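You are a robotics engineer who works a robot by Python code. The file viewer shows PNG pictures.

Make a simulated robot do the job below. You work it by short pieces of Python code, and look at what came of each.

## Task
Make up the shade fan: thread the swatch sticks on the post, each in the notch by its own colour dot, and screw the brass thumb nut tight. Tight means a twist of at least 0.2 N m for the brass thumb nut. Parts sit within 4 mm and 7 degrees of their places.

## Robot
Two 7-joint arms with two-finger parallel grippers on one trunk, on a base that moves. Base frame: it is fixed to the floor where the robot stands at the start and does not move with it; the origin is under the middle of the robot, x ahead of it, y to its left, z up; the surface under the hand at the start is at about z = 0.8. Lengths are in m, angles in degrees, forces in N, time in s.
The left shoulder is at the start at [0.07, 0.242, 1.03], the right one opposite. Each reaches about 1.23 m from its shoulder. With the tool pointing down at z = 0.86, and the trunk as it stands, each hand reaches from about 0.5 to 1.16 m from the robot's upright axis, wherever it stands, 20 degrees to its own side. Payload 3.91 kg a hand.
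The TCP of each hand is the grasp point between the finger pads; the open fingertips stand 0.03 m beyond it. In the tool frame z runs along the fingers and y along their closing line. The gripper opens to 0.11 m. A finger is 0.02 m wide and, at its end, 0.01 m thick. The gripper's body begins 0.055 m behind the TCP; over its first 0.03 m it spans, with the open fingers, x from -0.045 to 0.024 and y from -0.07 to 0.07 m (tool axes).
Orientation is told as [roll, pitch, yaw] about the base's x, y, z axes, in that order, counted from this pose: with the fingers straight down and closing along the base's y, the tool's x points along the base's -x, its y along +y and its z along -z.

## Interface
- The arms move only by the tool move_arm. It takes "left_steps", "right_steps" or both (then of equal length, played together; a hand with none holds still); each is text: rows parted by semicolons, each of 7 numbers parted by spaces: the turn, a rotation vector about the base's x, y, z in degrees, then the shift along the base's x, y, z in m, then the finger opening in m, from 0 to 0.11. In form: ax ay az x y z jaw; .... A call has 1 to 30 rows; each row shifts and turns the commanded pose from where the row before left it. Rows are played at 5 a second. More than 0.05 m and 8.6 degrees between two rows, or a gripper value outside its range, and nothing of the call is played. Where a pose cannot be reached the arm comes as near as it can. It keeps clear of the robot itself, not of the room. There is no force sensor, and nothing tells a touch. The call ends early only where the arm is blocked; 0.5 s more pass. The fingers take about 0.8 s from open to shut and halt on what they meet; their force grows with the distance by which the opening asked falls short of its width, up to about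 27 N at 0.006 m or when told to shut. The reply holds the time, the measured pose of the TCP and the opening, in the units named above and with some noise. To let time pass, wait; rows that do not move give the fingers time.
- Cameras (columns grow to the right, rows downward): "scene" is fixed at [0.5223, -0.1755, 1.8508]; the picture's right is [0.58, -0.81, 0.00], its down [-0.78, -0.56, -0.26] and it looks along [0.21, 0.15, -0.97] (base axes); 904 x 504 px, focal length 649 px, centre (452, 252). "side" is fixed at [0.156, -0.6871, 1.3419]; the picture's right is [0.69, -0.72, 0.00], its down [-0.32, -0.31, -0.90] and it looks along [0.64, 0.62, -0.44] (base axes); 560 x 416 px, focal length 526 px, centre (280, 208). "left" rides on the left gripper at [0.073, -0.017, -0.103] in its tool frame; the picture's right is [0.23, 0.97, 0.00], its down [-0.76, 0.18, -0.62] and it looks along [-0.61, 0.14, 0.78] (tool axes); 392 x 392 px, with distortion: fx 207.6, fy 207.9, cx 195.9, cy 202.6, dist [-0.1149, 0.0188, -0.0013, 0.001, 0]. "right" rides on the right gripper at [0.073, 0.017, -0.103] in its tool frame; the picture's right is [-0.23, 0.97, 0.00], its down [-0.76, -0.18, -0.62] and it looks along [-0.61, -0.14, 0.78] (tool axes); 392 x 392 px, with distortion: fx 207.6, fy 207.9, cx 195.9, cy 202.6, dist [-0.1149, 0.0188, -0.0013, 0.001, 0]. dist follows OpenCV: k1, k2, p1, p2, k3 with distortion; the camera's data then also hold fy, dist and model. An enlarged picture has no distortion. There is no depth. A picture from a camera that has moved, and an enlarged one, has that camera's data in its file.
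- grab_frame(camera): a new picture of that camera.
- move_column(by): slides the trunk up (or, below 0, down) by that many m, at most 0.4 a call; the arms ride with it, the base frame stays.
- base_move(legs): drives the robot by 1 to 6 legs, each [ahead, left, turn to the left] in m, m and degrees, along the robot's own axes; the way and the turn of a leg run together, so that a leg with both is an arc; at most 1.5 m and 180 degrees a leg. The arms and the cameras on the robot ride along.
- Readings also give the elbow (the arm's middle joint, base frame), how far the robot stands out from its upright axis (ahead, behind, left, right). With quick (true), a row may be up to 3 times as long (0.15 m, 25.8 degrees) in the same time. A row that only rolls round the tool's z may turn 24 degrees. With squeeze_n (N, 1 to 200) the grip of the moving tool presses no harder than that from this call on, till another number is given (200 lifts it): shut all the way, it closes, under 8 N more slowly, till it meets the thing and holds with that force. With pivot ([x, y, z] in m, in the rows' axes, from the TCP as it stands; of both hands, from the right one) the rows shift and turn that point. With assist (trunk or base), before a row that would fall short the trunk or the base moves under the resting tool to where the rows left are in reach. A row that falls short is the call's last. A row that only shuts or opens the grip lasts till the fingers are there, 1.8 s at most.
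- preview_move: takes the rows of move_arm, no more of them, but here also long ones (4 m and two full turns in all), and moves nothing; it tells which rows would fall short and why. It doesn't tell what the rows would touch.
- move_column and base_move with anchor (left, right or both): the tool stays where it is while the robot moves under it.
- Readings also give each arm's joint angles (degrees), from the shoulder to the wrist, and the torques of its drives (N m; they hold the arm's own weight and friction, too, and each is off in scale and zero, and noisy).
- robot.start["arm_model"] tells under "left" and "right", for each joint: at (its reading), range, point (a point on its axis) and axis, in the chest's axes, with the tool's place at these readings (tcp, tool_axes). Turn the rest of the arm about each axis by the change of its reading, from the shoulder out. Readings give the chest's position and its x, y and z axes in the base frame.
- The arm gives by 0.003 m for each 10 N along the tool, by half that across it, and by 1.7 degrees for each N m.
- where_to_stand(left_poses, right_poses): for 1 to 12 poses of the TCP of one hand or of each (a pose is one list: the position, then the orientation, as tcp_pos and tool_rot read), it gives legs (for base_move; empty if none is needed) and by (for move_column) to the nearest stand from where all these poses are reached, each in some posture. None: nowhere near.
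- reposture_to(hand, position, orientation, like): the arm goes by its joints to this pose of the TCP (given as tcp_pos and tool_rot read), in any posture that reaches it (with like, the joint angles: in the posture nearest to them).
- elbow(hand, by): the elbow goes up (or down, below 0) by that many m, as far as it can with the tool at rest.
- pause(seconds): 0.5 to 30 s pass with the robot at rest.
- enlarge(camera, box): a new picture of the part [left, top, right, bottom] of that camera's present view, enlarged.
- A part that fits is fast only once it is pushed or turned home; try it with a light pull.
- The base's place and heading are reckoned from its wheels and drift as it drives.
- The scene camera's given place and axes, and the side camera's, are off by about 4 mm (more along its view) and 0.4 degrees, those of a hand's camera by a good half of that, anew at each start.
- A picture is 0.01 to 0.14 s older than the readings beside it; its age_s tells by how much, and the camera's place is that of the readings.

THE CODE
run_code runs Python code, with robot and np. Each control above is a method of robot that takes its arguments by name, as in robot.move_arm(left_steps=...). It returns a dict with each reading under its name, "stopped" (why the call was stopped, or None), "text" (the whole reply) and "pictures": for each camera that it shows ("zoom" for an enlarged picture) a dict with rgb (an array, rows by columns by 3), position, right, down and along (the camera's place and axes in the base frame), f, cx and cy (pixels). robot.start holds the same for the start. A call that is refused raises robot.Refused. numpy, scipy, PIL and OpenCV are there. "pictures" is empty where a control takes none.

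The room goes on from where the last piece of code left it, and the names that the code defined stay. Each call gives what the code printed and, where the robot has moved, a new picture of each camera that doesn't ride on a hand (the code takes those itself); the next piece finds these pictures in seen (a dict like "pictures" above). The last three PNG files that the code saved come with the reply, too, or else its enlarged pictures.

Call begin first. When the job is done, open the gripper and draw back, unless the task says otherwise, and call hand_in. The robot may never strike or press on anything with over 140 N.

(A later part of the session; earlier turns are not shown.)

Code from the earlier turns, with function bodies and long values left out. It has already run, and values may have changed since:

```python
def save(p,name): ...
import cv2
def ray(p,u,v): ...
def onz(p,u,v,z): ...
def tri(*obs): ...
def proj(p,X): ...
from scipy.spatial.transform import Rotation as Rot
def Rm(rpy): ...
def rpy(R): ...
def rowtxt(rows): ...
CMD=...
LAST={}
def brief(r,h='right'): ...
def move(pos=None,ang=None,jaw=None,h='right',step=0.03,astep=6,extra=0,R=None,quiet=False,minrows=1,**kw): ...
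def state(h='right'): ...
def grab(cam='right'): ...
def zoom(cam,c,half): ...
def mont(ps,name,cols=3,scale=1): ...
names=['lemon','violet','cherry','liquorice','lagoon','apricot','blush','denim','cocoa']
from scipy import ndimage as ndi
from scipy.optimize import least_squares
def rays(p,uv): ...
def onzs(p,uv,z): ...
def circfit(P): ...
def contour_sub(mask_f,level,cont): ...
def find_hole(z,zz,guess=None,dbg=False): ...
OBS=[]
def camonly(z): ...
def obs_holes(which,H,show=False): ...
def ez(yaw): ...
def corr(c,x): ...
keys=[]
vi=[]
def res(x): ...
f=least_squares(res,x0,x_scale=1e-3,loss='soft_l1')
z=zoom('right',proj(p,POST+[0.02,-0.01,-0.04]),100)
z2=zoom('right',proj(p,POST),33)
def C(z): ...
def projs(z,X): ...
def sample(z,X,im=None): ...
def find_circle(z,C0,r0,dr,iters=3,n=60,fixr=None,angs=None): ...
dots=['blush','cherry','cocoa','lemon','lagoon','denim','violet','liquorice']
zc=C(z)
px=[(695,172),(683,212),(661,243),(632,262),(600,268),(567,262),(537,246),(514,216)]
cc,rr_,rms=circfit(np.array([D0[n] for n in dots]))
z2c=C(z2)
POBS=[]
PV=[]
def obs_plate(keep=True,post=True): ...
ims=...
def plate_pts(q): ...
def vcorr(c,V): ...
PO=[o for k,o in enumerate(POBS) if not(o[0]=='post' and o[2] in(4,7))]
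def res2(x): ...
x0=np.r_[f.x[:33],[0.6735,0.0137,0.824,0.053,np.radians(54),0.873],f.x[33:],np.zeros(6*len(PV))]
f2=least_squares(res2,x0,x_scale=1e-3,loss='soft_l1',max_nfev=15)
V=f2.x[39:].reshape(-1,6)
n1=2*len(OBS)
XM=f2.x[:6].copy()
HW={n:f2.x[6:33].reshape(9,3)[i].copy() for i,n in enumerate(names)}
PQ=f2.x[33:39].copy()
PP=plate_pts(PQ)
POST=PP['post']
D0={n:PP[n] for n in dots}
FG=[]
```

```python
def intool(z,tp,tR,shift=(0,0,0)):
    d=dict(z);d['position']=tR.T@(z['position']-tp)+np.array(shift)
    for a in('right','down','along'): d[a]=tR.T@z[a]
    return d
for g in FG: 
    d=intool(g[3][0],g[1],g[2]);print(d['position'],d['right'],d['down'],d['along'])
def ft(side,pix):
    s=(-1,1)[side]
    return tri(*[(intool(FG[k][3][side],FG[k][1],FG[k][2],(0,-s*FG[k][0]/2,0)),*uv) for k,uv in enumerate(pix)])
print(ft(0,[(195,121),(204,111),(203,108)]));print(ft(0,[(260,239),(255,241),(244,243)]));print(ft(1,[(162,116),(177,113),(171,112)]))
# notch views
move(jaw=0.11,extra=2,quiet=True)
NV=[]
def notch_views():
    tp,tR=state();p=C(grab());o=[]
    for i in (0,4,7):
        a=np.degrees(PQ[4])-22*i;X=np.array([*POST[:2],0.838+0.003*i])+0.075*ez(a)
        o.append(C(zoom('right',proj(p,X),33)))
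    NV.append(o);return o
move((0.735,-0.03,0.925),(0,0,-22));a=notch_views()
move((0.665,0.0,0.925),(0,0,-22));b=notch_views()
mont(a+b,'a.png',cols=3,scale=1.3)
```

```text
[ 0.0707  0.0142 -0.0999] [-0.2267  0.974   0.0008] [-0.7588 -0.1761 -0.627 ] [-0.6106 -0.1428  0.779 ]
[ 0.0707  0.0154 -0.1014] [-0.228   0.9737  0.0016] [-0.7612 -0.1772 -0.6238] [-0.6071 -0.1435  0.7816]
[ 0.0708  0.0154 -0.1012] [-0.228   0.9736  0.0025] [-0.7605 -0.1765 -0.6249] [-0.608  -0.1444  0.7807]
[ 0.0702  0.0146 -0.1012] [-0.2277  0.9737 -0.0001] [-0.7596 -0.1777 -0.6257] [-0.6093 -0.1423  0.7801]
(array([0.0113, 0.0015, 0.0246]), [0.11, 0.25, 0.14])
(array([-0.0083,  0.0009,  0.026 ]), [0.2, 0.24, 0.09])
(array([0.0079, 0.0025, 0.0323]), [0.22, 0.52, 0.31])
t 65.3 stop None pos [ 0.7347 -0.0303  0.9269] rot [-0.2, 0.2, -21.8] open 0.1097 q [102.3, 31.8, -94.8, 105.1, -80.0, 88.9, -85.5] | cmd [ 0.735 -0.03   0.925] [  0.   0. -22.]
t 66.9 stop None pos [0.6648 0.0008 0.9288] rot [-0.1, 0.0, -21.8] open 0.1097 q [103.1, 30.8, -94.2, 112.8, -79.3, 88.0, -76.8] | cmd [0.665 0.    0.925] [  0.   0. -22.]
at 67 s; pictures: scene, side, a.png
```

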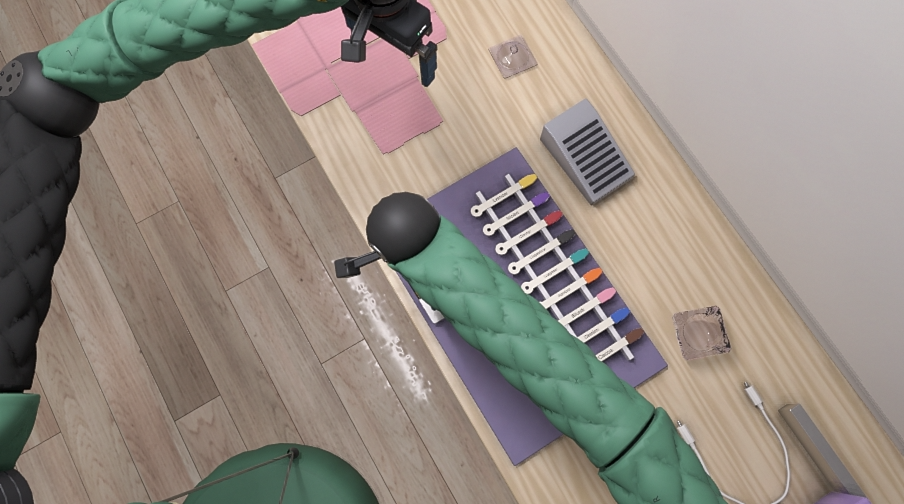

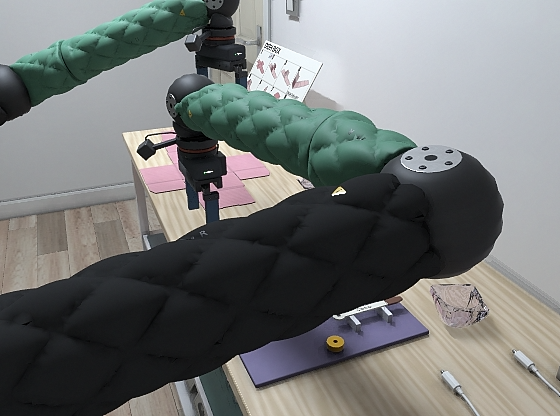

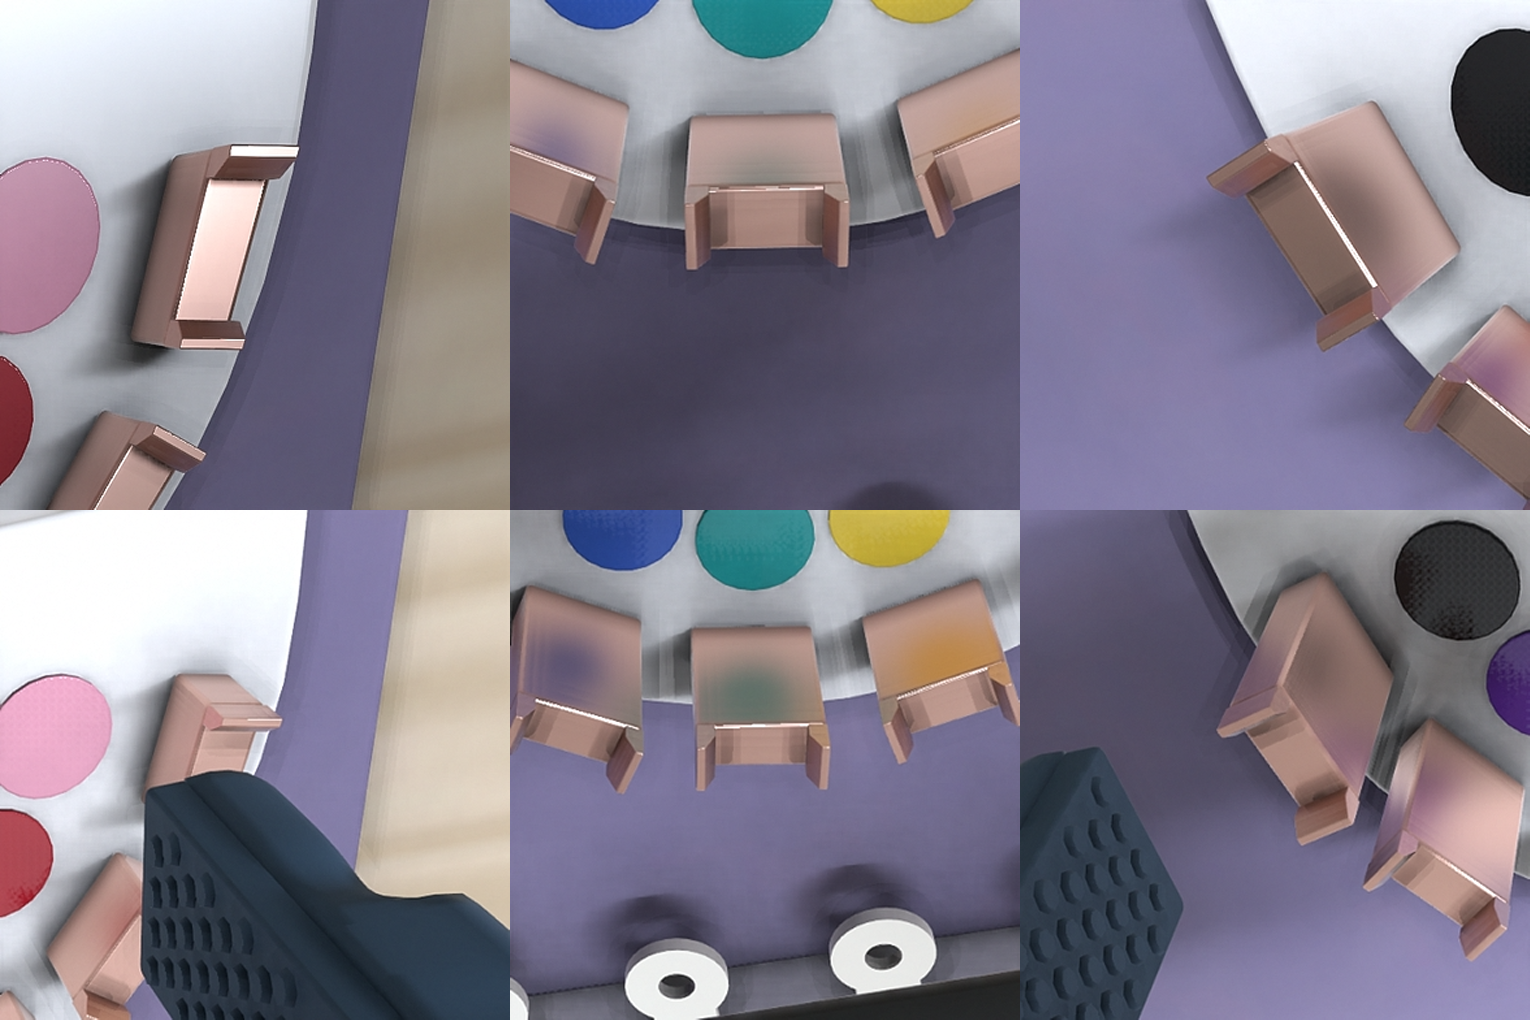

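```python
L=[]
for k in range(len(keys)):
    o=OBS[vi.index(k)];L.append(intool(corr(o[4],XM),o[2],o[3]))
for k in range(len(PV)):
    o=[o for o in POBS if o[2]==k][0];L.append(intool(corr(o[3],XM),*PV[k]))
L+=[intool(g[3][0],g[1],g[2]) for g in FG]
print(np.array([l['position'] for l in L])*1000)
CT_p=np.mean([l['position'] for l in L],0);M=np.mean([np.array([l['right'],l['down'],l['along']]).T for l in L],0);U,_,Vt=np.linalg.svd(M);CT_R=U@Vt
print(CT_p,CT_R.T)
def T(z,shift=(0,0,0)):
    d=dict(z);d['position']=CT_p+np.array(shift);d['right'],d['down'],d['along']=CT_R.T;return d
def tool_from_cam(z):
    Rc=np.array([z['right'],z['down'],z['along']]).T;Rt=Rc@CT_R.T;return z['position']-Rt@CT_p,Rt
def ft(side,pix):
    s=(-1,1)[side]
    return tri(*[(T(FG[k][3][side],(0,-s*FG[k][0]/2,0)),*uv) for k,uv in enumerate(pix)])
print(ft(0,[(195,121),(204,111),(203,108)]));print(ft(0,[(260,239),(255,241),(244,243)]));print(ft(1,[(162,116),(177,113),(171,112)]))
def s13(u,v,col,row): return ((u-510*col)/1.3,(v-510*row)/1.3)
def pol(X): 
    d=X[:2]-POST[:2];return 'r %.4f ang %.1f z %.4f'%(np.linalg.norm(d),np.degrees(np.arctan2(d[1],d[0])),X[2])
for nm,k,u1,u2 in (('n4 floor inner L',1,(709,188),(714,724)),('n4 floor inner R',1,(823,186),(807,724)),('n4 floor outer L',1,(711,249),(714,764)),('n4 wall top outer L',1,(691,268),(700,789)),('n4 wall top outer R',1,(843,266),(825,788)),('n4 base inner L',1,(693,117),(694,630)),
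   ('n0 wall top outer',0,(296,149),(281,721)),('n0 wall top inner',0,(230,149),(223,722)),('n7 wall top outer',2,(1209,180),(1221,733)),('n7 wall top outer2',2,(1321,349),(1301,842))):
    X,e=tri((a[k],*s13(*u1,k,0)),(b[k],*s13(*u2,k,1)));print(nm,pol(X),e)
X,e=tri((ims[3],1371-1176,102),(ims[6],891-784,549-392),(ims[5],602-392,545-392));print('collar top',X,e)
```

```text
[[  71.7945   15.5848  -99.8191]
 [  71.0492   14.8018 -101.4074]
 [  69.8905   15.1005  -99.5909]
 [  69.7629   14.7708 -100.9082]
 [  71.0207   15.1651 -101.3759]
 [  73.0543   14.796  -100.966 ]
 [  70.7282   14.0823 -100.3214]
 [  70.8726   13.7917 -100.1662]
 [  72.914    14.1934 -100.5404]
 [  70.8694   15.3707  -99.5202]
 [  69.3249   14.4619 -100.8687]
 [  70.8723   14.0453  -99.5653]
 [  69.6001   13.9806 -100.9067]
 [  70.4784   13.7659 -101.1542]
 [  71.6083   12.8117  -99.2679]
 [  71.8565   13.3076  -98.8411]
 [  70.5498   14.8609 -100.7433]
 [  70.7142   14.2034  -99.8533]
 [  70.73     15.4127 -101.436 ]
 [  70.8157   15.4481 -101.2142]
 [  70.2394   14.5732 -101.17  ]]
[ 0.0709  0.0145 -0.1005] [[-0.2279  0.9737  0.0011]
 [-0.759  -0.177  -0.6266]
 [-0.6099 -0.1436  0.7794]]
(array([0.0105, 0.0003, 0.0264]), [0.06, 0.11, 0.06])
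(array([-0.0094, -0.0003,  0.0279]), [0.11, 0.14, 0.04])
(array([0.0097, 0.0015, 0.0285]), [0.04, 0.07, 0.09])
n4 floor inner L r 0.0665 ang -39.6 z 0.8515 [0.65, 0.65]
n4 floor inner R r 0.0662 ang -28.3 z 0.8522 [0.59, 0.59]
n4 floor outer L r 0.0736 ang -39.0 z 0.8517 [0.62, 0.62]
n4 wall top outer L r 0.0737 ang -40.7 z 0.8575 [0.62, 0.62]
n4 wall top outer R r 0.0735 ang -27.1 z 0.8579 [0.45, 0.45]
n4 base inner L r 0.0662 ang -41.6 z 0.8288 [0.58, 0.58]
n0 wall top outer r 0.0752 ang 61.9 z 0.8453 [0.14, 0.14]
n0 wall top inner r 0.0677 ang 62.6 z 0.8456 [0.2, 0.2]
n7 wall top outer r 0.0749 ang -107.5 z 0.8659 [0.7, 0.7]
n7 wall top outer2 r 0.0750 ang -93.9 z 0.8653 [0.69, 0.69]
collar top [0.6732 0.0143 0.8376] [1.09, 1.32, 0.52]
at 67 s; pictures: none, as the robot has not moved
```

```python
def obsR(az,pitch,roll=0):
    zt=ez(az)*np.cos(np.radians(pitch))+np.array([0,0,-np.sin(np.radians(pitch))]);xt=ez(az+90);yt=np.cross(zt,xt)
    return np.array([xt,yt,zt]).T@Rot.from_euler('z',roll,degrees=True).as_matrix()
pl=CMD['left'][0]
for az,pitch,roll in ((-75,8,0),(-60,8,0),(-75,15,45),(-75,15,90),(-90,10,0)):
    RL=obsR(az,pitch,roll)
    cam=POST-0.27*ez(az+8);cam[2]=0.925
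    tcp=cam-RL@np.array([0.073,-0.017,-0.103])
    rv=Rot.from_matrix(RL@CMD['left'][1].T).as_rotvec(degrees=True)
    mid=np.array([tcp[0],tcp[1]+0.08,1.06])
    rows=[[0,0,0,*(mid-pl),0],[*rv,0,0,0,0],[0,0,0,*(tcp-mid),0]]
    print(az,pitch,roll,tcp,rpy(RL),rv,robot.preview_move(left_steps=rowtxt(rows))['text'])
```

```text
-75 8 0 [0.5246 0.1425 0.9275] [  82.    0. -165.] [  14.5163 -110.2623 -126.8422] left hand would fall short: row 2, 3 (row 2: joint 4 at its end (1 is at the shoulder); short by 0.001 m and 115.0 degrees; another posture of the arm reaches the last pose; with assist the robot looks for a place from which the rows are in reach)
-60 8 0 [0.4963 0.0995 0.9275] [  82.    0. -150.] [  27.264  -101.7505 -117.0505] left hand would fall short: row 2, 3 (row 2: joint 4 at its end (1 is at the shoulder); short by 0.001 m and 115.0 degrees; the last pose is in reach with the trunk moved by 0.15 m; with assist the robot looks for a place from which the rows are in reach)
-75 15 45 [0.5297 0.1595 0.8601] [  69.2464   43.0795 -179.5108] [-48.6111  84.1968 122.3851] every row is in reach
-75 15 90 [0.5725 0.1799 0.8278] [  0.  75. 105.] [-67.4229  51.7354  87.8673] every row is in reach
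-90 10 0 [0.563  0.1766 0.9239] [ 80.   0. 180.] [   0.     -115.7018 -137.888 ] left hand would fall short: row 2, 3 (row 2: joint 4, 7 at its end (1 is at the shoulder); short by 0.0 m and 102.0 degrees; another posture of the arm reaches the last pose; with assist the robot looks for a place from which the rows are in reach)
at 67 s; pictures: scene, side
```

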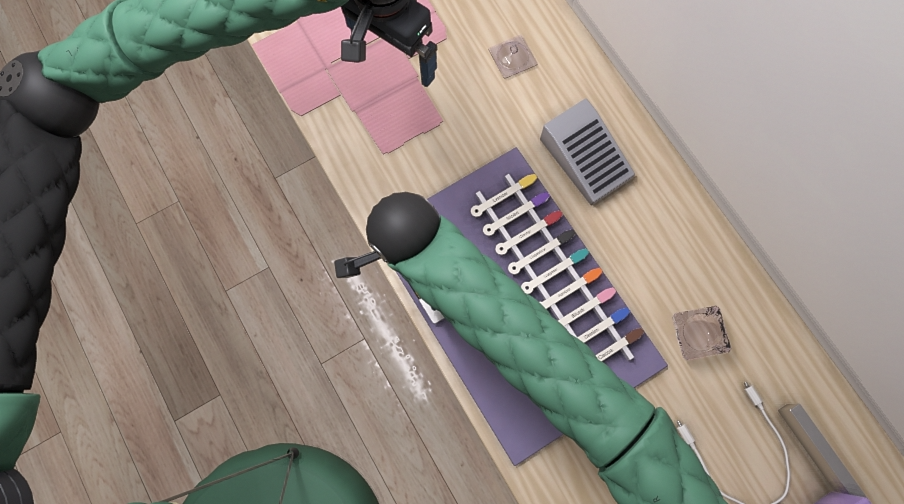

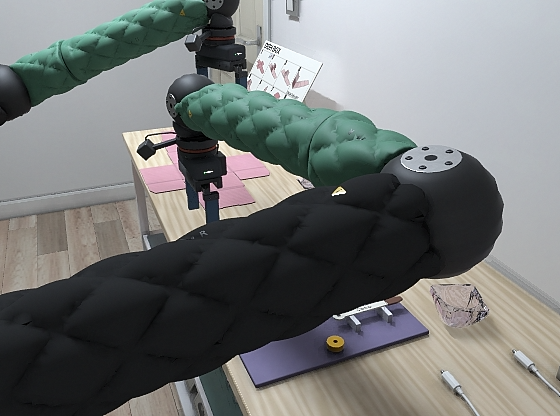

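```python
sc=seen['scene'];print('table edge',onz(sc,252,45,0.80),onz(sc,315,157,0.80),onz(sc,513,490,0.80))
SY=np.degrees(np.arctan2(*(HW['lemon']-HW['cocoa'])[1::-1]))-90;print(SY)
pos=HW['blush']+0.048*ez(SY);pos[2]=0.93
move(pos,(0,0,SY),jaw=0.028)
az,pitch,roll=-75,12,45
RL=obsR(az,pitch,roll);cam=POST-0.26*ez(az+10);cam[2]=0.925
tcpL=cam-RL@np.array([0.073,-0.017,-0.103]);mid=np.array([tcpL[0],tcpL[1]+0.08,1.06]);print(tcpL)
rv=Rot.from_matrix(RL@CMD['left'][1].T).as_rotvec(degrees=True)
print(robot.preview_move(left_steps=rowtxt([[0,0,0,*(mid-pl),0],[*rv,0,0,0,0],[0,0,0,*(tcpL-mid),0]]))['text'])
move(mid,h='left',jaw=0.02);r=move(R=RL,h='left');print(r['text'])
```

```text
table edge [0.8526 0.5133 0.8   ] [0.7481 0.2813 0.8   ] [ 0.4983 -0.3076  0.8   ]
-22.92216144423432
t 70.1 stop None pos [ 0.7715 -0.2348  0.932 ] rot [-0.1, 0.3, -22.6] open 0.0284 q [103.0, 48.5, -95.8, 104.2, -81.0, 91.6, -101.9] | cmd [ 0.7718 -0.2349  0.93  ] [  0.     0.   -22.92]
[0.5262 0.1434 0.8649]
every row is in reach
t 73.6 stop None pos [0.5235 0.2265 1.0591] rot [-0.1, 0.0, 0.1] open 0.0205 q [105.9, 58.9, -77.8, 131.6, -66.6, 103.1, -103.7] | cmd [0.5262 0.2234 1.06  ] [0. 0. 0.]
t 80.0 stop None pos [0.5245 0.2238 1.0619] rot [73.8, 43.8, -176.3] open 0.0205 q [93.2, 86.2, -83.7, 139.2, -32.2, 27.6, -6.9] | cmd [0.5262 0.2234 1.06  ] [  73.27   43.76 -176.75]
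t: 80.0
left_tcp_pos: [0.5245, 0.2238, 1.0619]
left_tool_rot: [73.8, 43.8, -176.3]
left_opening: 0.0205
left_joint angles: [93.2, 86.2, -83.7, 139.2, -32.2, 27.6, -6.9]
left_joint torques: [16.72, -1.25, 13.02, -2.8, 0.43, -0.38, -0.31]
left_elbow: [0.1432, 0.7812, 1.0466]
right_tcp_pos: [0.7717, -0.2338, 0.9322]
right_tool_rot: [-0.2, 0.3, -22.6]
right_opening: 0.0284
right_joint angles: [102.2, 48.4, -96.2, 103.9, -81.6, 90.9, -102.1]
right_joint torques: [42.24, -2.3, 22.23, -1.79, -0.07, 0.36, -0.04]
right_elbow: [0.4471, -0.6204, 1.1141]
left joints allow a turn about the tool's z of: [170.0, -180.0]
trunk travel left (down, up): [-0.475, 0.465]
robot x, y, heading: [-0.004, -0.0034, -0.1]
stands out: [0.829, 0.27, 0.865, 0.707]
chest position: [0.007, 0.0014, 1.0357]
chest axes: [[1.0, 0.0001, -0.0074], [-0.0001, 1.0, -0.0013], [0.0074, 0.0013, 1.0]]
at 80 s; pictures: scene, side
```

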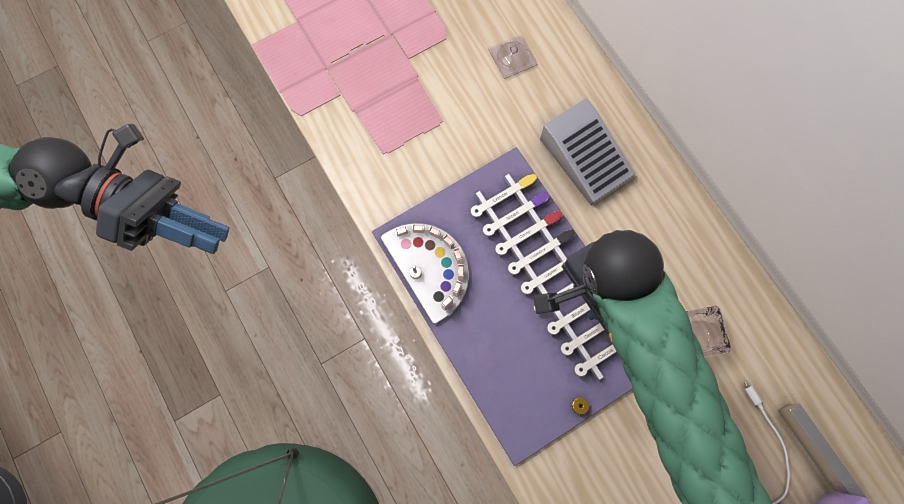

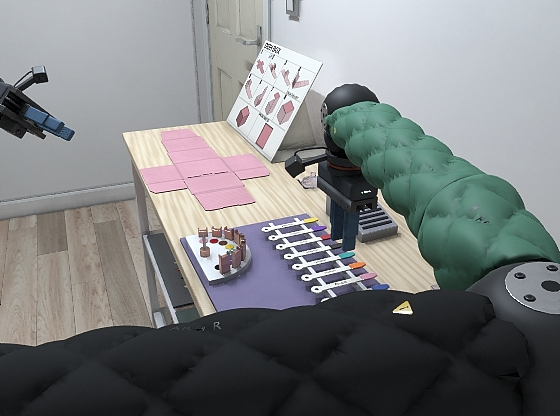

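```python
cam=POST-0.235*ez(-68);cam[2]=0.915
tcpL=cam-RL@np.array([0.073,-0.017,-0.103]);print(tcpL)
move(tcpL,h='left',step=0.02);state()
def upright(z,X,span,size=500):
    """re-draw a picture as an upright view aimed at X, span m wide"""
    a=np.array(X)-z['position'];dist=np.linalg.norm(a);a=a/dist;r_=np.cross(a,[0,0,1.]);r_/=np.linalg.norm(r_);d_=np.cross(a,r_)
    fn=size*dist/span
    Kn=np.array([[fn,0,size/2],[0,fn,size/2],[0,0,1]]);K=np.array([[z['f'],0,z['cx']],[0,z['f'],z['cy']],[0,0,1]])
    Hm=K@np.array([z['right'],z['down'],z['along']])@np.array([r_,d_,a]).T@np.linalg.inv(Kn)
    im=cv2.warpPerspective(np.asarray(z['rgb']).astype(np.uint8),Hm,(size,size),flags=cv2.INTER_CUBIC|cv2.WARP_INVERSE_MAP)
    return dict(rgb=im,position=z['position'],right=r_,down=d_,along=a,f=fn,cx=size/2,cy=size/2)
def lview(X=None,span=0.07,half=33,size=500):
    X=POST-[0,0,0.015] if X is None else X
    p=grab('left');return upright(zoom('left',proj(p,X),half),X,span,size)
pL=grab('left');v1=lview();v2=lview(span=0.17,half=80)
mont([pL,v1,v2],'a.png')
```

```text
[0.548  0.1257 0.8549]
t 82.8 stop None pos [0.5461 0.1277 0.8556] rot [73.4, 43.6, -176.5] open 0.0205 q [75.3, 72.2, -92.7, 137.8, -43.5, 8.9, -18.7] | cmd [0.548  0.1257 0.8549] [  73.27   43.76 -176.75]
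at 83 s; pictures: scene, side, a.png
```

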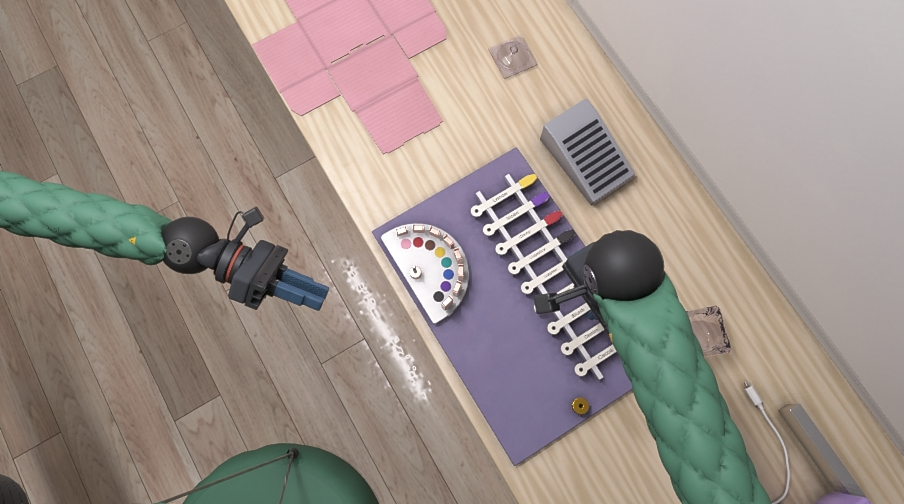

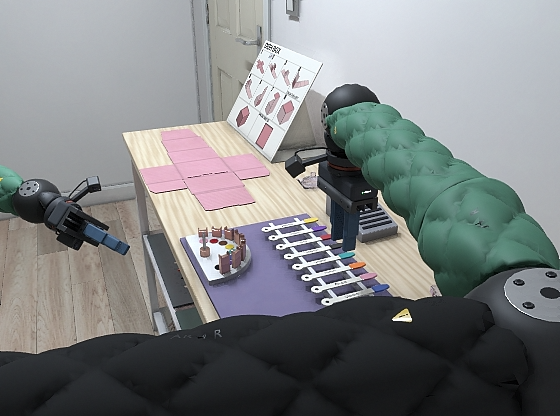

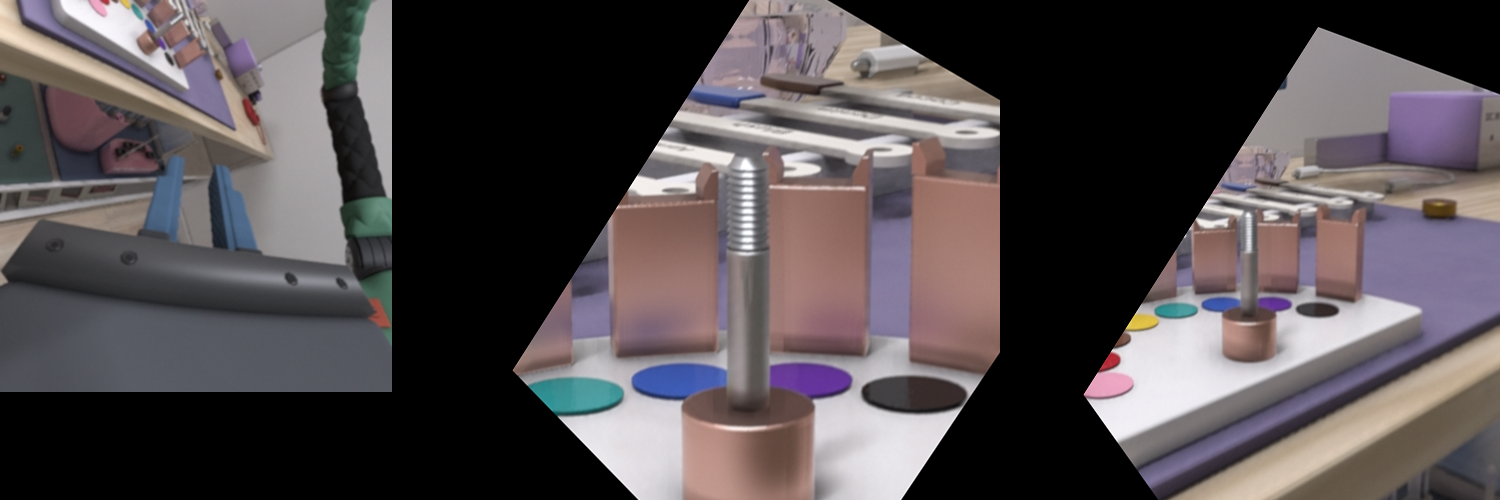

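```python
RL=obsR(-57,8,45);cam=POST-0.25*ez(-65);cam[2]=0.915
tcpL=cam-RL@np.array([0.073,-0.017,-0.103]);print(tcpL,tcpL+0.03*RL[:,2])
rv=Rot.from_matrix(RL@CMD['left'][1].T).as_rotvec(degrees=True)
t=robot.preview_move(left_steps=rowtxt([[*rv,*(tcpL-CMD['left'][0]),0.02]]))['text'];print(t)
if 'every row' in t:
    move(tcpL,R=RL,h='left',step=0.01,astep=3);state()
pL=grab('left');v1=lview();v2=lview(span=0.17,half=75)
mont([pL,v1,v2],'a.png')
```

```text
[0.5671 0.1246 0.8615] [0.5833 0.0997 0.8573]
every row is in reach
t 85.2 stop None pos [0.5638 0.1261 0.8598] rot [78.8, 44.4, -154.9] open 0.0205 q [94.8, 69.2, -117.0, 142.0, -38.1, -18.8, -20.8] | cmd [0.5671 0.1246 0.8615] [  78.76   44.45 -154.92]
at 86 s; pictures: scene, side, a.png
```

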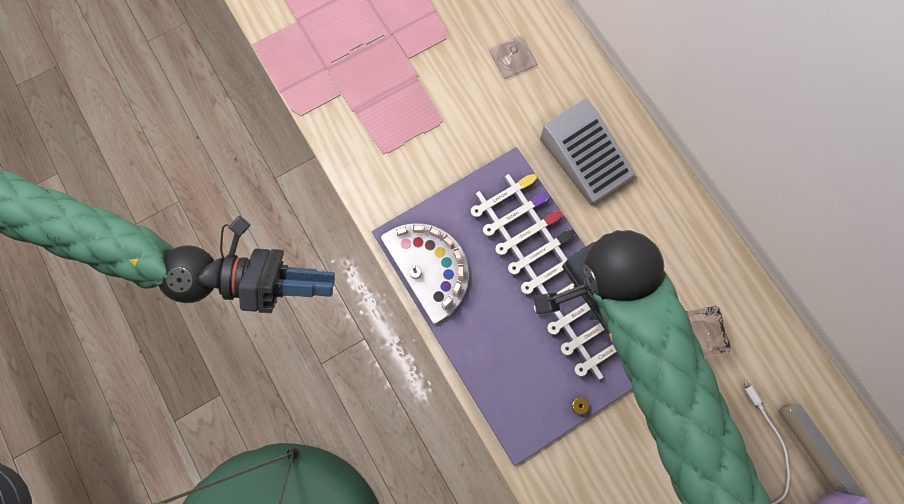

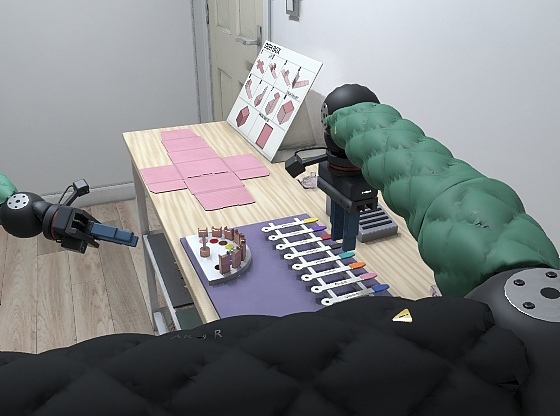

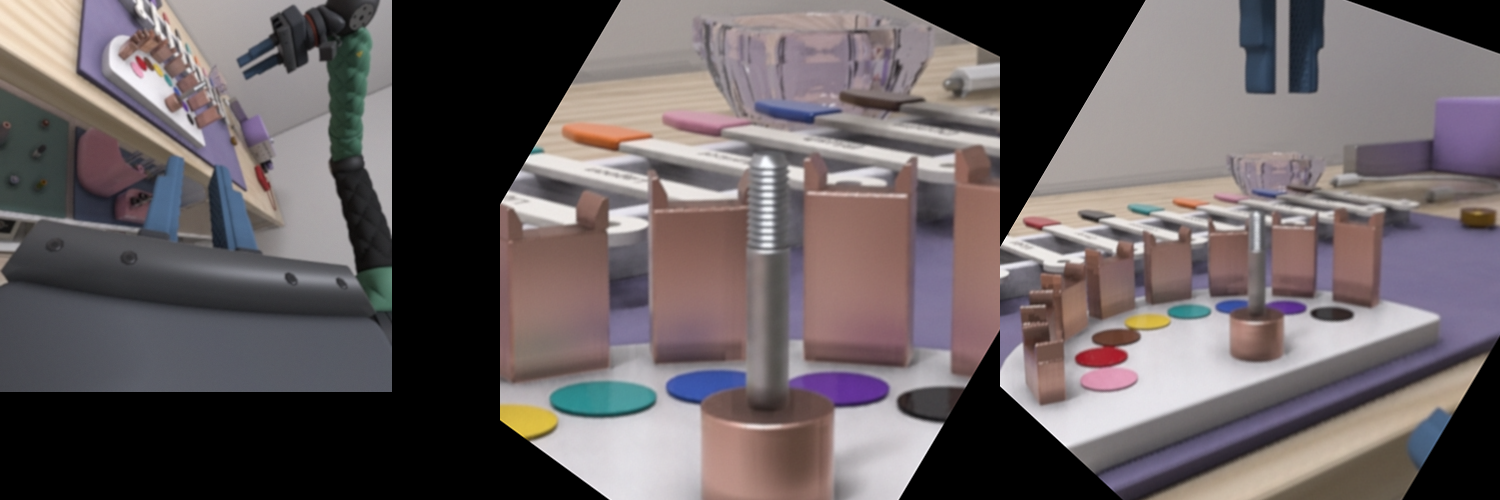

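```python
def ring_edge(z,Cc,r0=0.010):
    g=np.asarray(z['rgb']).astype(np.float32).min(2);pts=[]
    rr=np.linspace(r0-0.002,r0+0.002,81)
    dirn=z.get('stickdir',np.pi)
    for a in dirn+np.linspace(np.radians(50),np.radians(310),60):
        e=np.array([np.cos(a),np.sin(a),0]);pr=sample(z,Cc+rr[:,None]*e,g)
        if np.isnan(pr).any(): continue
        top=np.median(pr[:12]);idx=np.where(np.abs(pr-top)>0.1*top)[0]
        if len(idx)==0: continue
        i=idx[0];gr=np.abs(np.gradient(ndi.gaussian_filter1d(pr,1.0)));lo=max(i-3,0);j=lo+np.argmax(gr[lo:i+5]);lo=max(j-3,0)
        w=gr[lo:j+4];pts.append(Cc+(w*rr[lo:j+4]).sum()/w.sum()*e)
    if len(pts)<15: return None
    return circfit(np.array(pts))
def tzoom(X,half=33):
    p=T(grab());return T(zoom('right',proj(p,X),half))
def hole_tool(guess):
    z=tzoom(guess);g=find_hole(z,guess[2],proj(z,guess))
    if g is None: return None,z
    re=ring_edge(z,g[1])
    return dict(px=g[0],X=g[1],r=g[2],rms=g[3],ring=re),z
def w2t(X,tp,tR): return tR.T@(np.array(X)-tp)
def campose():
    state();return tool_from_cam(C(grab()))
def rel(d=(0,0,0),**kw): return move(CMD['right'][0]+np.array(d),**kw)
HT=np.array([0.048,0.0007,0.024])
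n='blush'
for zt in (0.885,0.866):
    pos=CMD['right'][0].copy();pos[2]=zt-0.002;move(pos,step=0.015)
    tp,tR=campose();g=w2t(HW[n],tp,tR);h,z=hole_tool(g);print('pred',g,'meas',h,'tp',tp,rpy(tR))
    d=tR@(h['X']-HT);d[2]=0;print(d);rel(d)
tp,tR=campose();g=w2t(HW[n],tp,tR);h,z=hole_tool(g);print('pred',g,'meas',h,'tp',tp,rpy(tR))
mont([grab(),z,tzoom([0,0,0.03],45)],'a.png')
```

```text
t 87.5 stop None pos [ 0.7697 -0.2349  0.8854] rot [-0.2, 0.3, -22.6] open 0.0284 q [99.7, 48.9, -96.9, 104.9, -83.9, 88.7, -101.7] | cmd [ 0.7718 -0.2349  0.883 ] [  0.     0.   -22.92]
pred [0.044  0.0012 0.0584] meas {'px': array([196.9857, 194.5219]), 'X': array([0.0449, 0.0009, 0.0584]), 'r': np.float64(0.003374030339700657), 'rms': np.float64(0.054467420357978594), 'ring': (array([0.0449, 0.0009]), np.float64(0.009536535026609696), np.float64(0.040731262456381964))} tp [ 0.7681 -0.2342  0.8864] [ -0.217    0.3235 -22.7707]
[ 0.0027 -0.001   0.    ]
t 88.7 stop None pos [ 0.7718 -0.2351  0.8856] rot [-0.2, 0.3, -22.6] open 0.0284 q [99.6, 48.7, -96.9, 104.4, -83.9, 88.7, -102.0] | cmd [ 0.7745 -0.2359  0.883 ] [  0.     0.   -22.92]
t 89.7 stop None pos [ 0.7738 -0.2369  0.8656] rot [-0.2, 0.3, -22.6] open 0.0284 q [98.2, 48.8, -97.2, 104.4, -85.1, 87.6, -102.1] | cmd [ 0.7745 -0.2359  0.864 ] [  0.     0.   -22.92]
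pred [0.05   0.0007 0.0391] meas {'px': array([200.4244, 212.1278]), 'X': array([0.0492, 0.0006, 0.0391]), 'r': np.float64(0.003402317152408497), 'rms': np.float64(0.03234037023470896), 'ring': (array([0.0492, 0.0006]), np.float64(0.00960619717265975), np.float64(0.050047051340995116))} tp [ 0.7737 -0.2361  0.8671] [ -0.2426   0.3403 -22.7059]
[-0.0013  0.0003  0.    ]
t 90.9 stop None pos [ 0.7713 -0.235   0.8654] rot [-0.2, 0.3, -22.6] open 0.0284 q [98.2, 48.8, -97.2, 104.7, -85.1, 87.6, -101.9] | cmd [ 0.7732 -0.2356  0.864 ] [  0.     0.   -22.92]
pred [0.0483 0.0007 0.039 ] meas {'px': array([197.4684, 212.3549]), 'X': array([0.0474, 0.0004, 0.039 ]), 'r': np.float64(0.0033849388075426275), 'rms': np.float64(0.05448502151011928), 'ring': (array([0.0474, 0.0004]), np.float64(0.00956715038975087), np.float64(0.05935052105656508))} tp [ 0.7721 -0.2354  0.8669] [ -0.2614   0.2859 -22.7294]
at 91 s; pictures: scene, side, a.png
```

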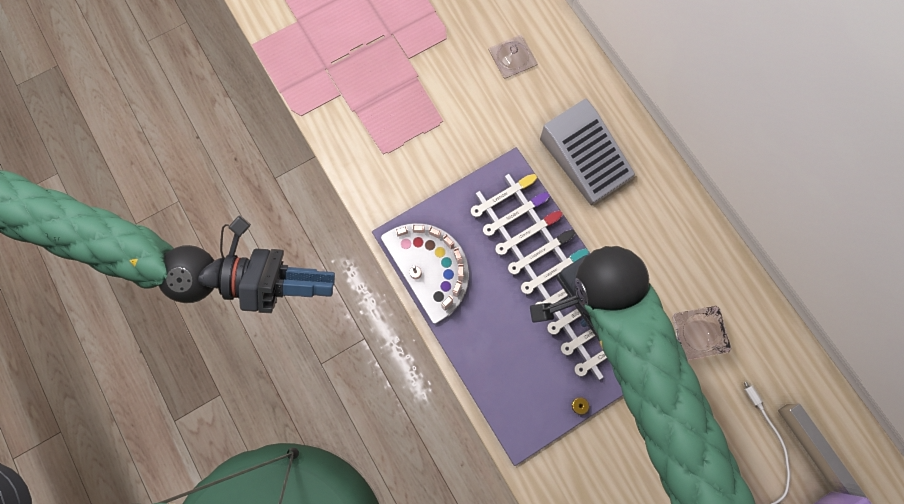

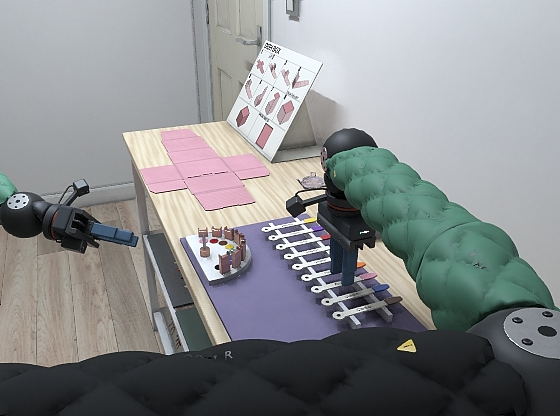

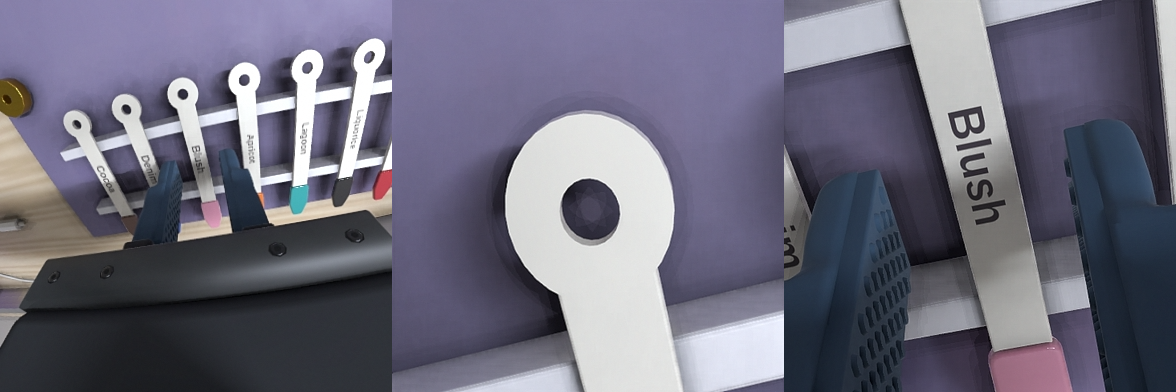

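```python
RING=0.00952
def hole3(guess):
    h,z=hole_tool(guess)
    if h is None or h['ring'] is None: return None,z
    s=RING/h['ring'][1];h['X3']=CT_p+(h['X']-CT_p)*s;h['X3h']=CT_p+(h['X']-CT_p)*0.00337/h['r'];return h,z
def ph(h): print('hole',h['X3']*1000,'z by hole r %.1f'%(h['X3h'][2]*1000),'rms %.3f ring rms %.3f off %.2f'%(h['rms'],h['ring'][2],1000*np.linalg.norm(h['ring'][0]-h['X'][:2])))
z=tzoom([0,0,0.03],45)
for uv in ((903-784,10),(981-784,10),(990-784,340),(1052-784,340)): print(onz(z,*uv,0.0383))
h,z=hole3(h['X']);ph(h)
rel((0,0,-(h['X3'][2]-HT[2])),step=0.005);state()
h,z=hole3(HT);ph(h)
mont([grab(),z,tzoom([0,0,0.03],45)],'a.png')
```

```text
[ 0.03   -0.0053  0.0383]
[0.0273 0.0064 0.0383]
[-0.036  -0.0059  0.0383]
[-0.0388  0.0062  0.0383]
hole [47.519   0.4648 38.353 ] z by hole r 38.3 rms 0.043 ring rms 0.059 off 0.02
t 92.4 stop None pos [ 0.7718 -0.2359  0.8516] rot [-0.2, 0.3, -22.6] open 0.0284 q [98.8, 48.7, -99.0, 104.7, -85.1, 86.2, -101.9] | cmd [ 0.7732 -0.2356  0.8496] [  0.     0.   -22.92]
hole [47.727   0.7062 23.6459] z by hole r 23.6 rms 0.049 ring rms 0.048 off 0.01
at 93 s; pictures: scene, side, a.png
```

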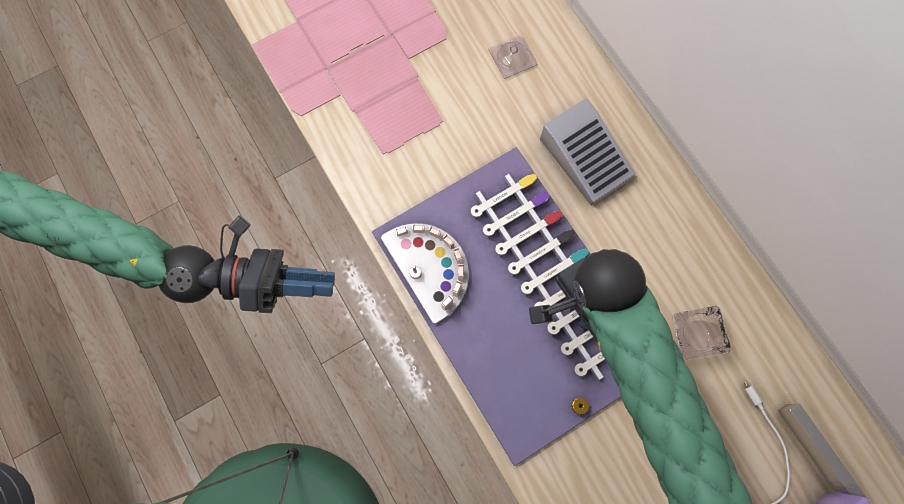

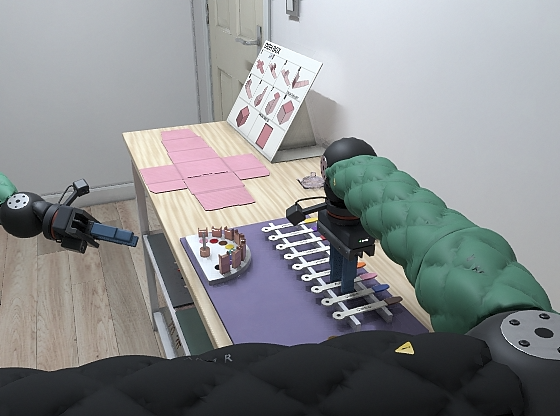

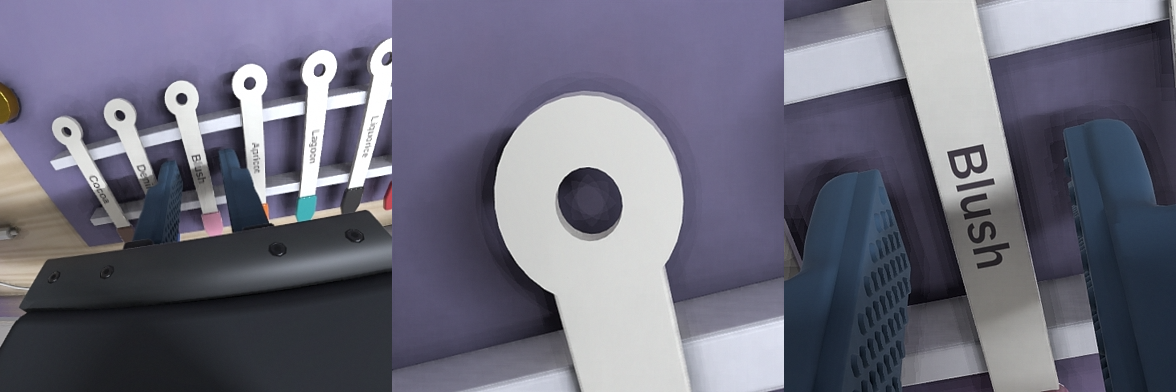

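```python
move(jaw=0.016,extra=1)
move(jaw=0.0,extra=2,squeeze_n=20);state();h,z0=hole3(HT);ph(h)
rel((0,0,0.012),step=0.004);rel((0,0,0.05),step=0.015);state()
h,z=hole3(HT);ph(h);HH=h['X3'].copy()
mont([z0,grab(),z,tzoom([0,0,0.03],45)],'a.png',cols=4)
```

```text
t 93.6 stop None pos [ 0.7718 -0.2361  0.8515] rot [0.3, 0.2, -22.5] open 0.0163 q [98.8, 48.9, -98.9, 104.9, -85.3, 85.9, -101.9] | cmd [ 0.7732 -0.2356  0.8496] [  0.     0.   -22.92]
t 94.6 stop None pos [ 0.772 -0.236  0.852] rot [0.0, 0.2, -22.7] open 0.0109 q [98.8, 48.8, -98.9, 104.8, -85.2, 86.1, -101.9] | cmd [ 0.7732 -0.2356  0.8496] [  0.     0.   -22.92]
hole [47.6557  0.3261 22.5909] z by hole r 22.4 rms 0.039 ring rms 0.057 off 0.01
t 96.2 stop None pos [ 0.7704 -0.2354  0.8636] rot [0.0, 0.2, -22.7] open 0.0109 q [99.4, 48.9, -98.3, 104.9, -84.6, 86.9, -101.9] | cmd [ 0.7732 -0.2356  0.8616] [  0.     0.   -22.92]
t 97.4 stop None pos [ 0.7723 -0.2367  0.9131] rot [0.0, 0.2, -22.7] open 0.0109 q [101.7, 48.8, -96.2, 104.3, -82.0, 90.4, -102.2] | cmd [ 0.7732 -0.2356  0.9116] [  0.     0.   -22.92]
hole [47.7101  0.4102 22.2813] z by hole r 22.5 rms 0.072 ring rms 0.285 off 0.03
at 98 s; pictures: scene, side, a.png
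```

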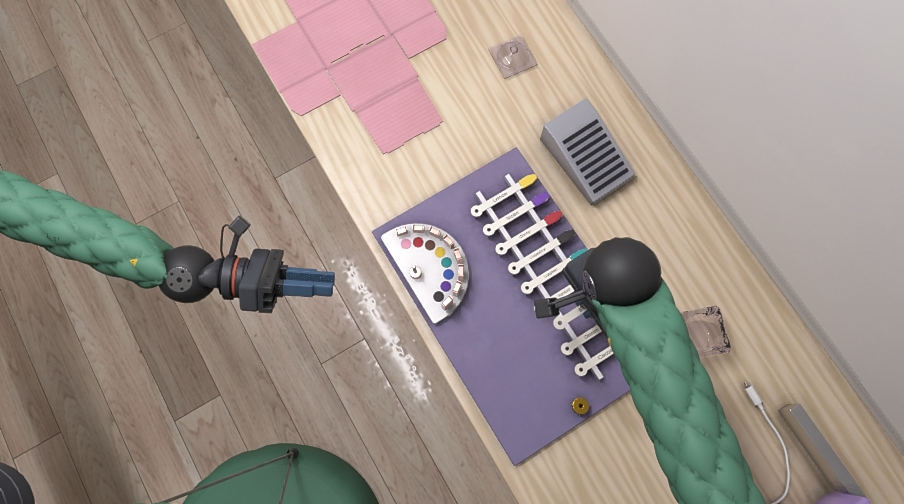

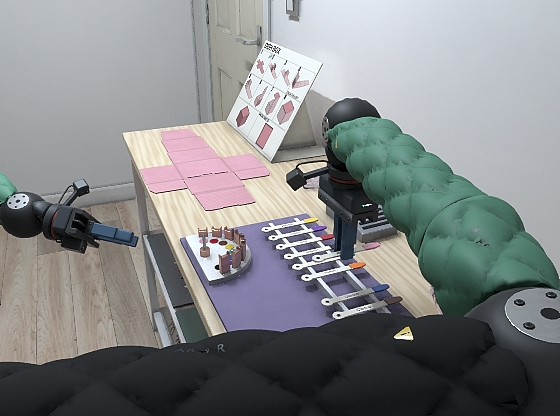

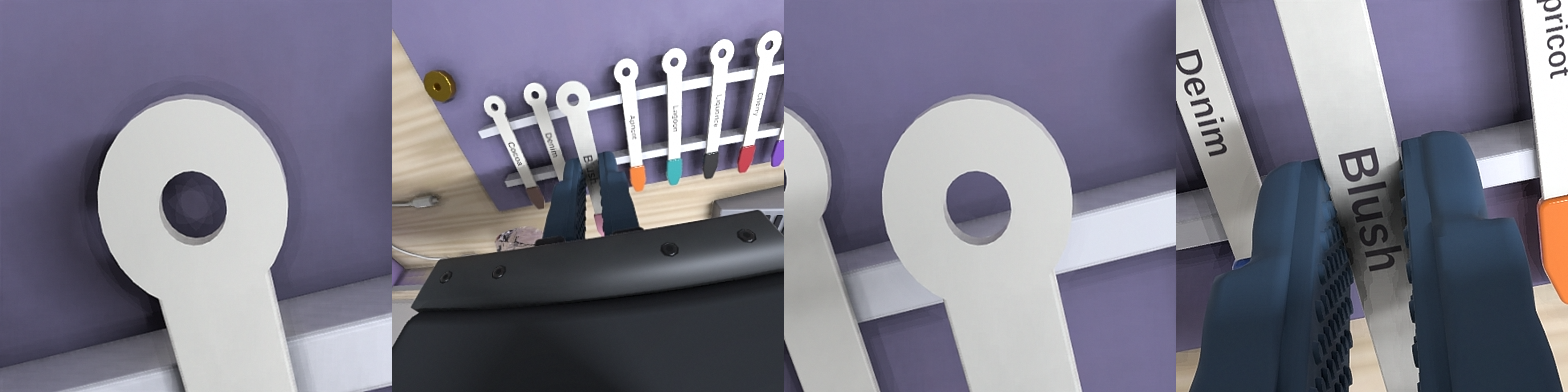

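```python
HH=np.array([0.04768,0.00037,0.0225])
YAW0=np.degrees(PQ[4])
def pnp(which=None,verbose=True,minfrac=0.45):
    """tool pose in the plate's frame, from the colour dots"""
    state();p=C(grab());ob=[];ims=[]
    for n in (which or dots):
        X=D0[n];u,v=proj(p,X)
        if not(15<u<377 and 15<v<205): continue
        z=C(zoom('right',(u,v),33))
        g=find_circle(z,X,0.009,0.0025,fixr=0.009)
        ok=g is not None and g[4]>minfrac and abs(g[2]-0.009)<0.0003 and np.linalg.norm(g[1]-X)<0.003
        if ok: ob.append((z,g[0],X,g[4],n))
    if len(ob)<2: print('pnp: few dots',len(ob)); return (*tool_from_cam(p),len(ob))
    def rs(V):
        o=[]
        for z,px,X,fr,n in ob: o+=list((proj(vcorr(z,V),X)-px)/(0.5/fr**2))
        return np.r_[o,V[:3]/0.0008,V[3:]/0.0012]
    ff=least_squares(rs,np.zeros(6),x_scale=1e-3,loss='soft_l1')
    if verbose: print('pnp',[(o[4][:3],round(o[3],2)) for o in ob],'shift',np.round(ff.x[:3]*1000,2),'rms',round(float(np.sqrt(np.mean(ff.fun[:-6]**2))),2))
    return (*tool_from_cam(vcorr(p,ff.x)),len(ob))
def holew(tp,tR): return tp+tR@HH
i=0;yaw=YAW0-22*i
tgt=POST+np.array([0,0,0.003+0.014])-Rm((0,0,yaw))@HH
move((0.76,-0.12,0.925),(0,0,0));move([*tgt[:2],0.925],(0,0,yaw));move(tgt-[0,0,0.001],step=0.01)
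tp,tR,k=pnp();print(rpy(tR),(holew(tp,tR)-POST)*1000)
h,z=hole3(HH)
if h: ph(h)
mont([grab(),z,lview(POST,0.07),lview(POST,0.17,75)],'a.png',cols=4)
```

```text
t 99.2 stop None pos [ 0.7582 -0.1175  0.9256] rot [-0.1, 0.3, 0.2] open 0.0109 q [101.7, 39.2, -94.5, 104.3, -80.7, 90.4, -115.5] | cmd [ 0.76  -0.12   0.925] [0. 0. 0.]
t 101.7 stop None pos [0.7008 0.0528 0.9274] rot [-0.1, -0.1, 54.0] open 0.0109 q [99.9, 24.7, -90.9, 104.9, -81.2, 90.6, -153.8] | cmd [0.7018 0.0521 0.925 ] [ 0.    0.   54.11]
t 102.5 stop None pos [0.7006 0.0528 0.913 ] rot [-0.1, -0.1, 54.0] open 0.0109 q [99.5, 24.8, -92.0, 105.3, -81.9, 89.4, -153.6] | cmd [0.7018 0.0521 0.9107] [ 0.    0.   54.11]
pnp [('che', np.float64(0.65)), ('coc', np.float64(1.0)), ('lem', np.float64(0.98)), ('lag', np.float64(0.87)), ('den', np.float64(0.8)), ('vio', np.float64(0.95)), ('liq', np.float64(0.98))] shift [ 0.93 -1.17  0.03] rms 0.81
[-0.2215 -0.1342 53.8671] [-0.4382  1.3099 17.571 ]
at 103 s; pictures: scene, side, a.png
```

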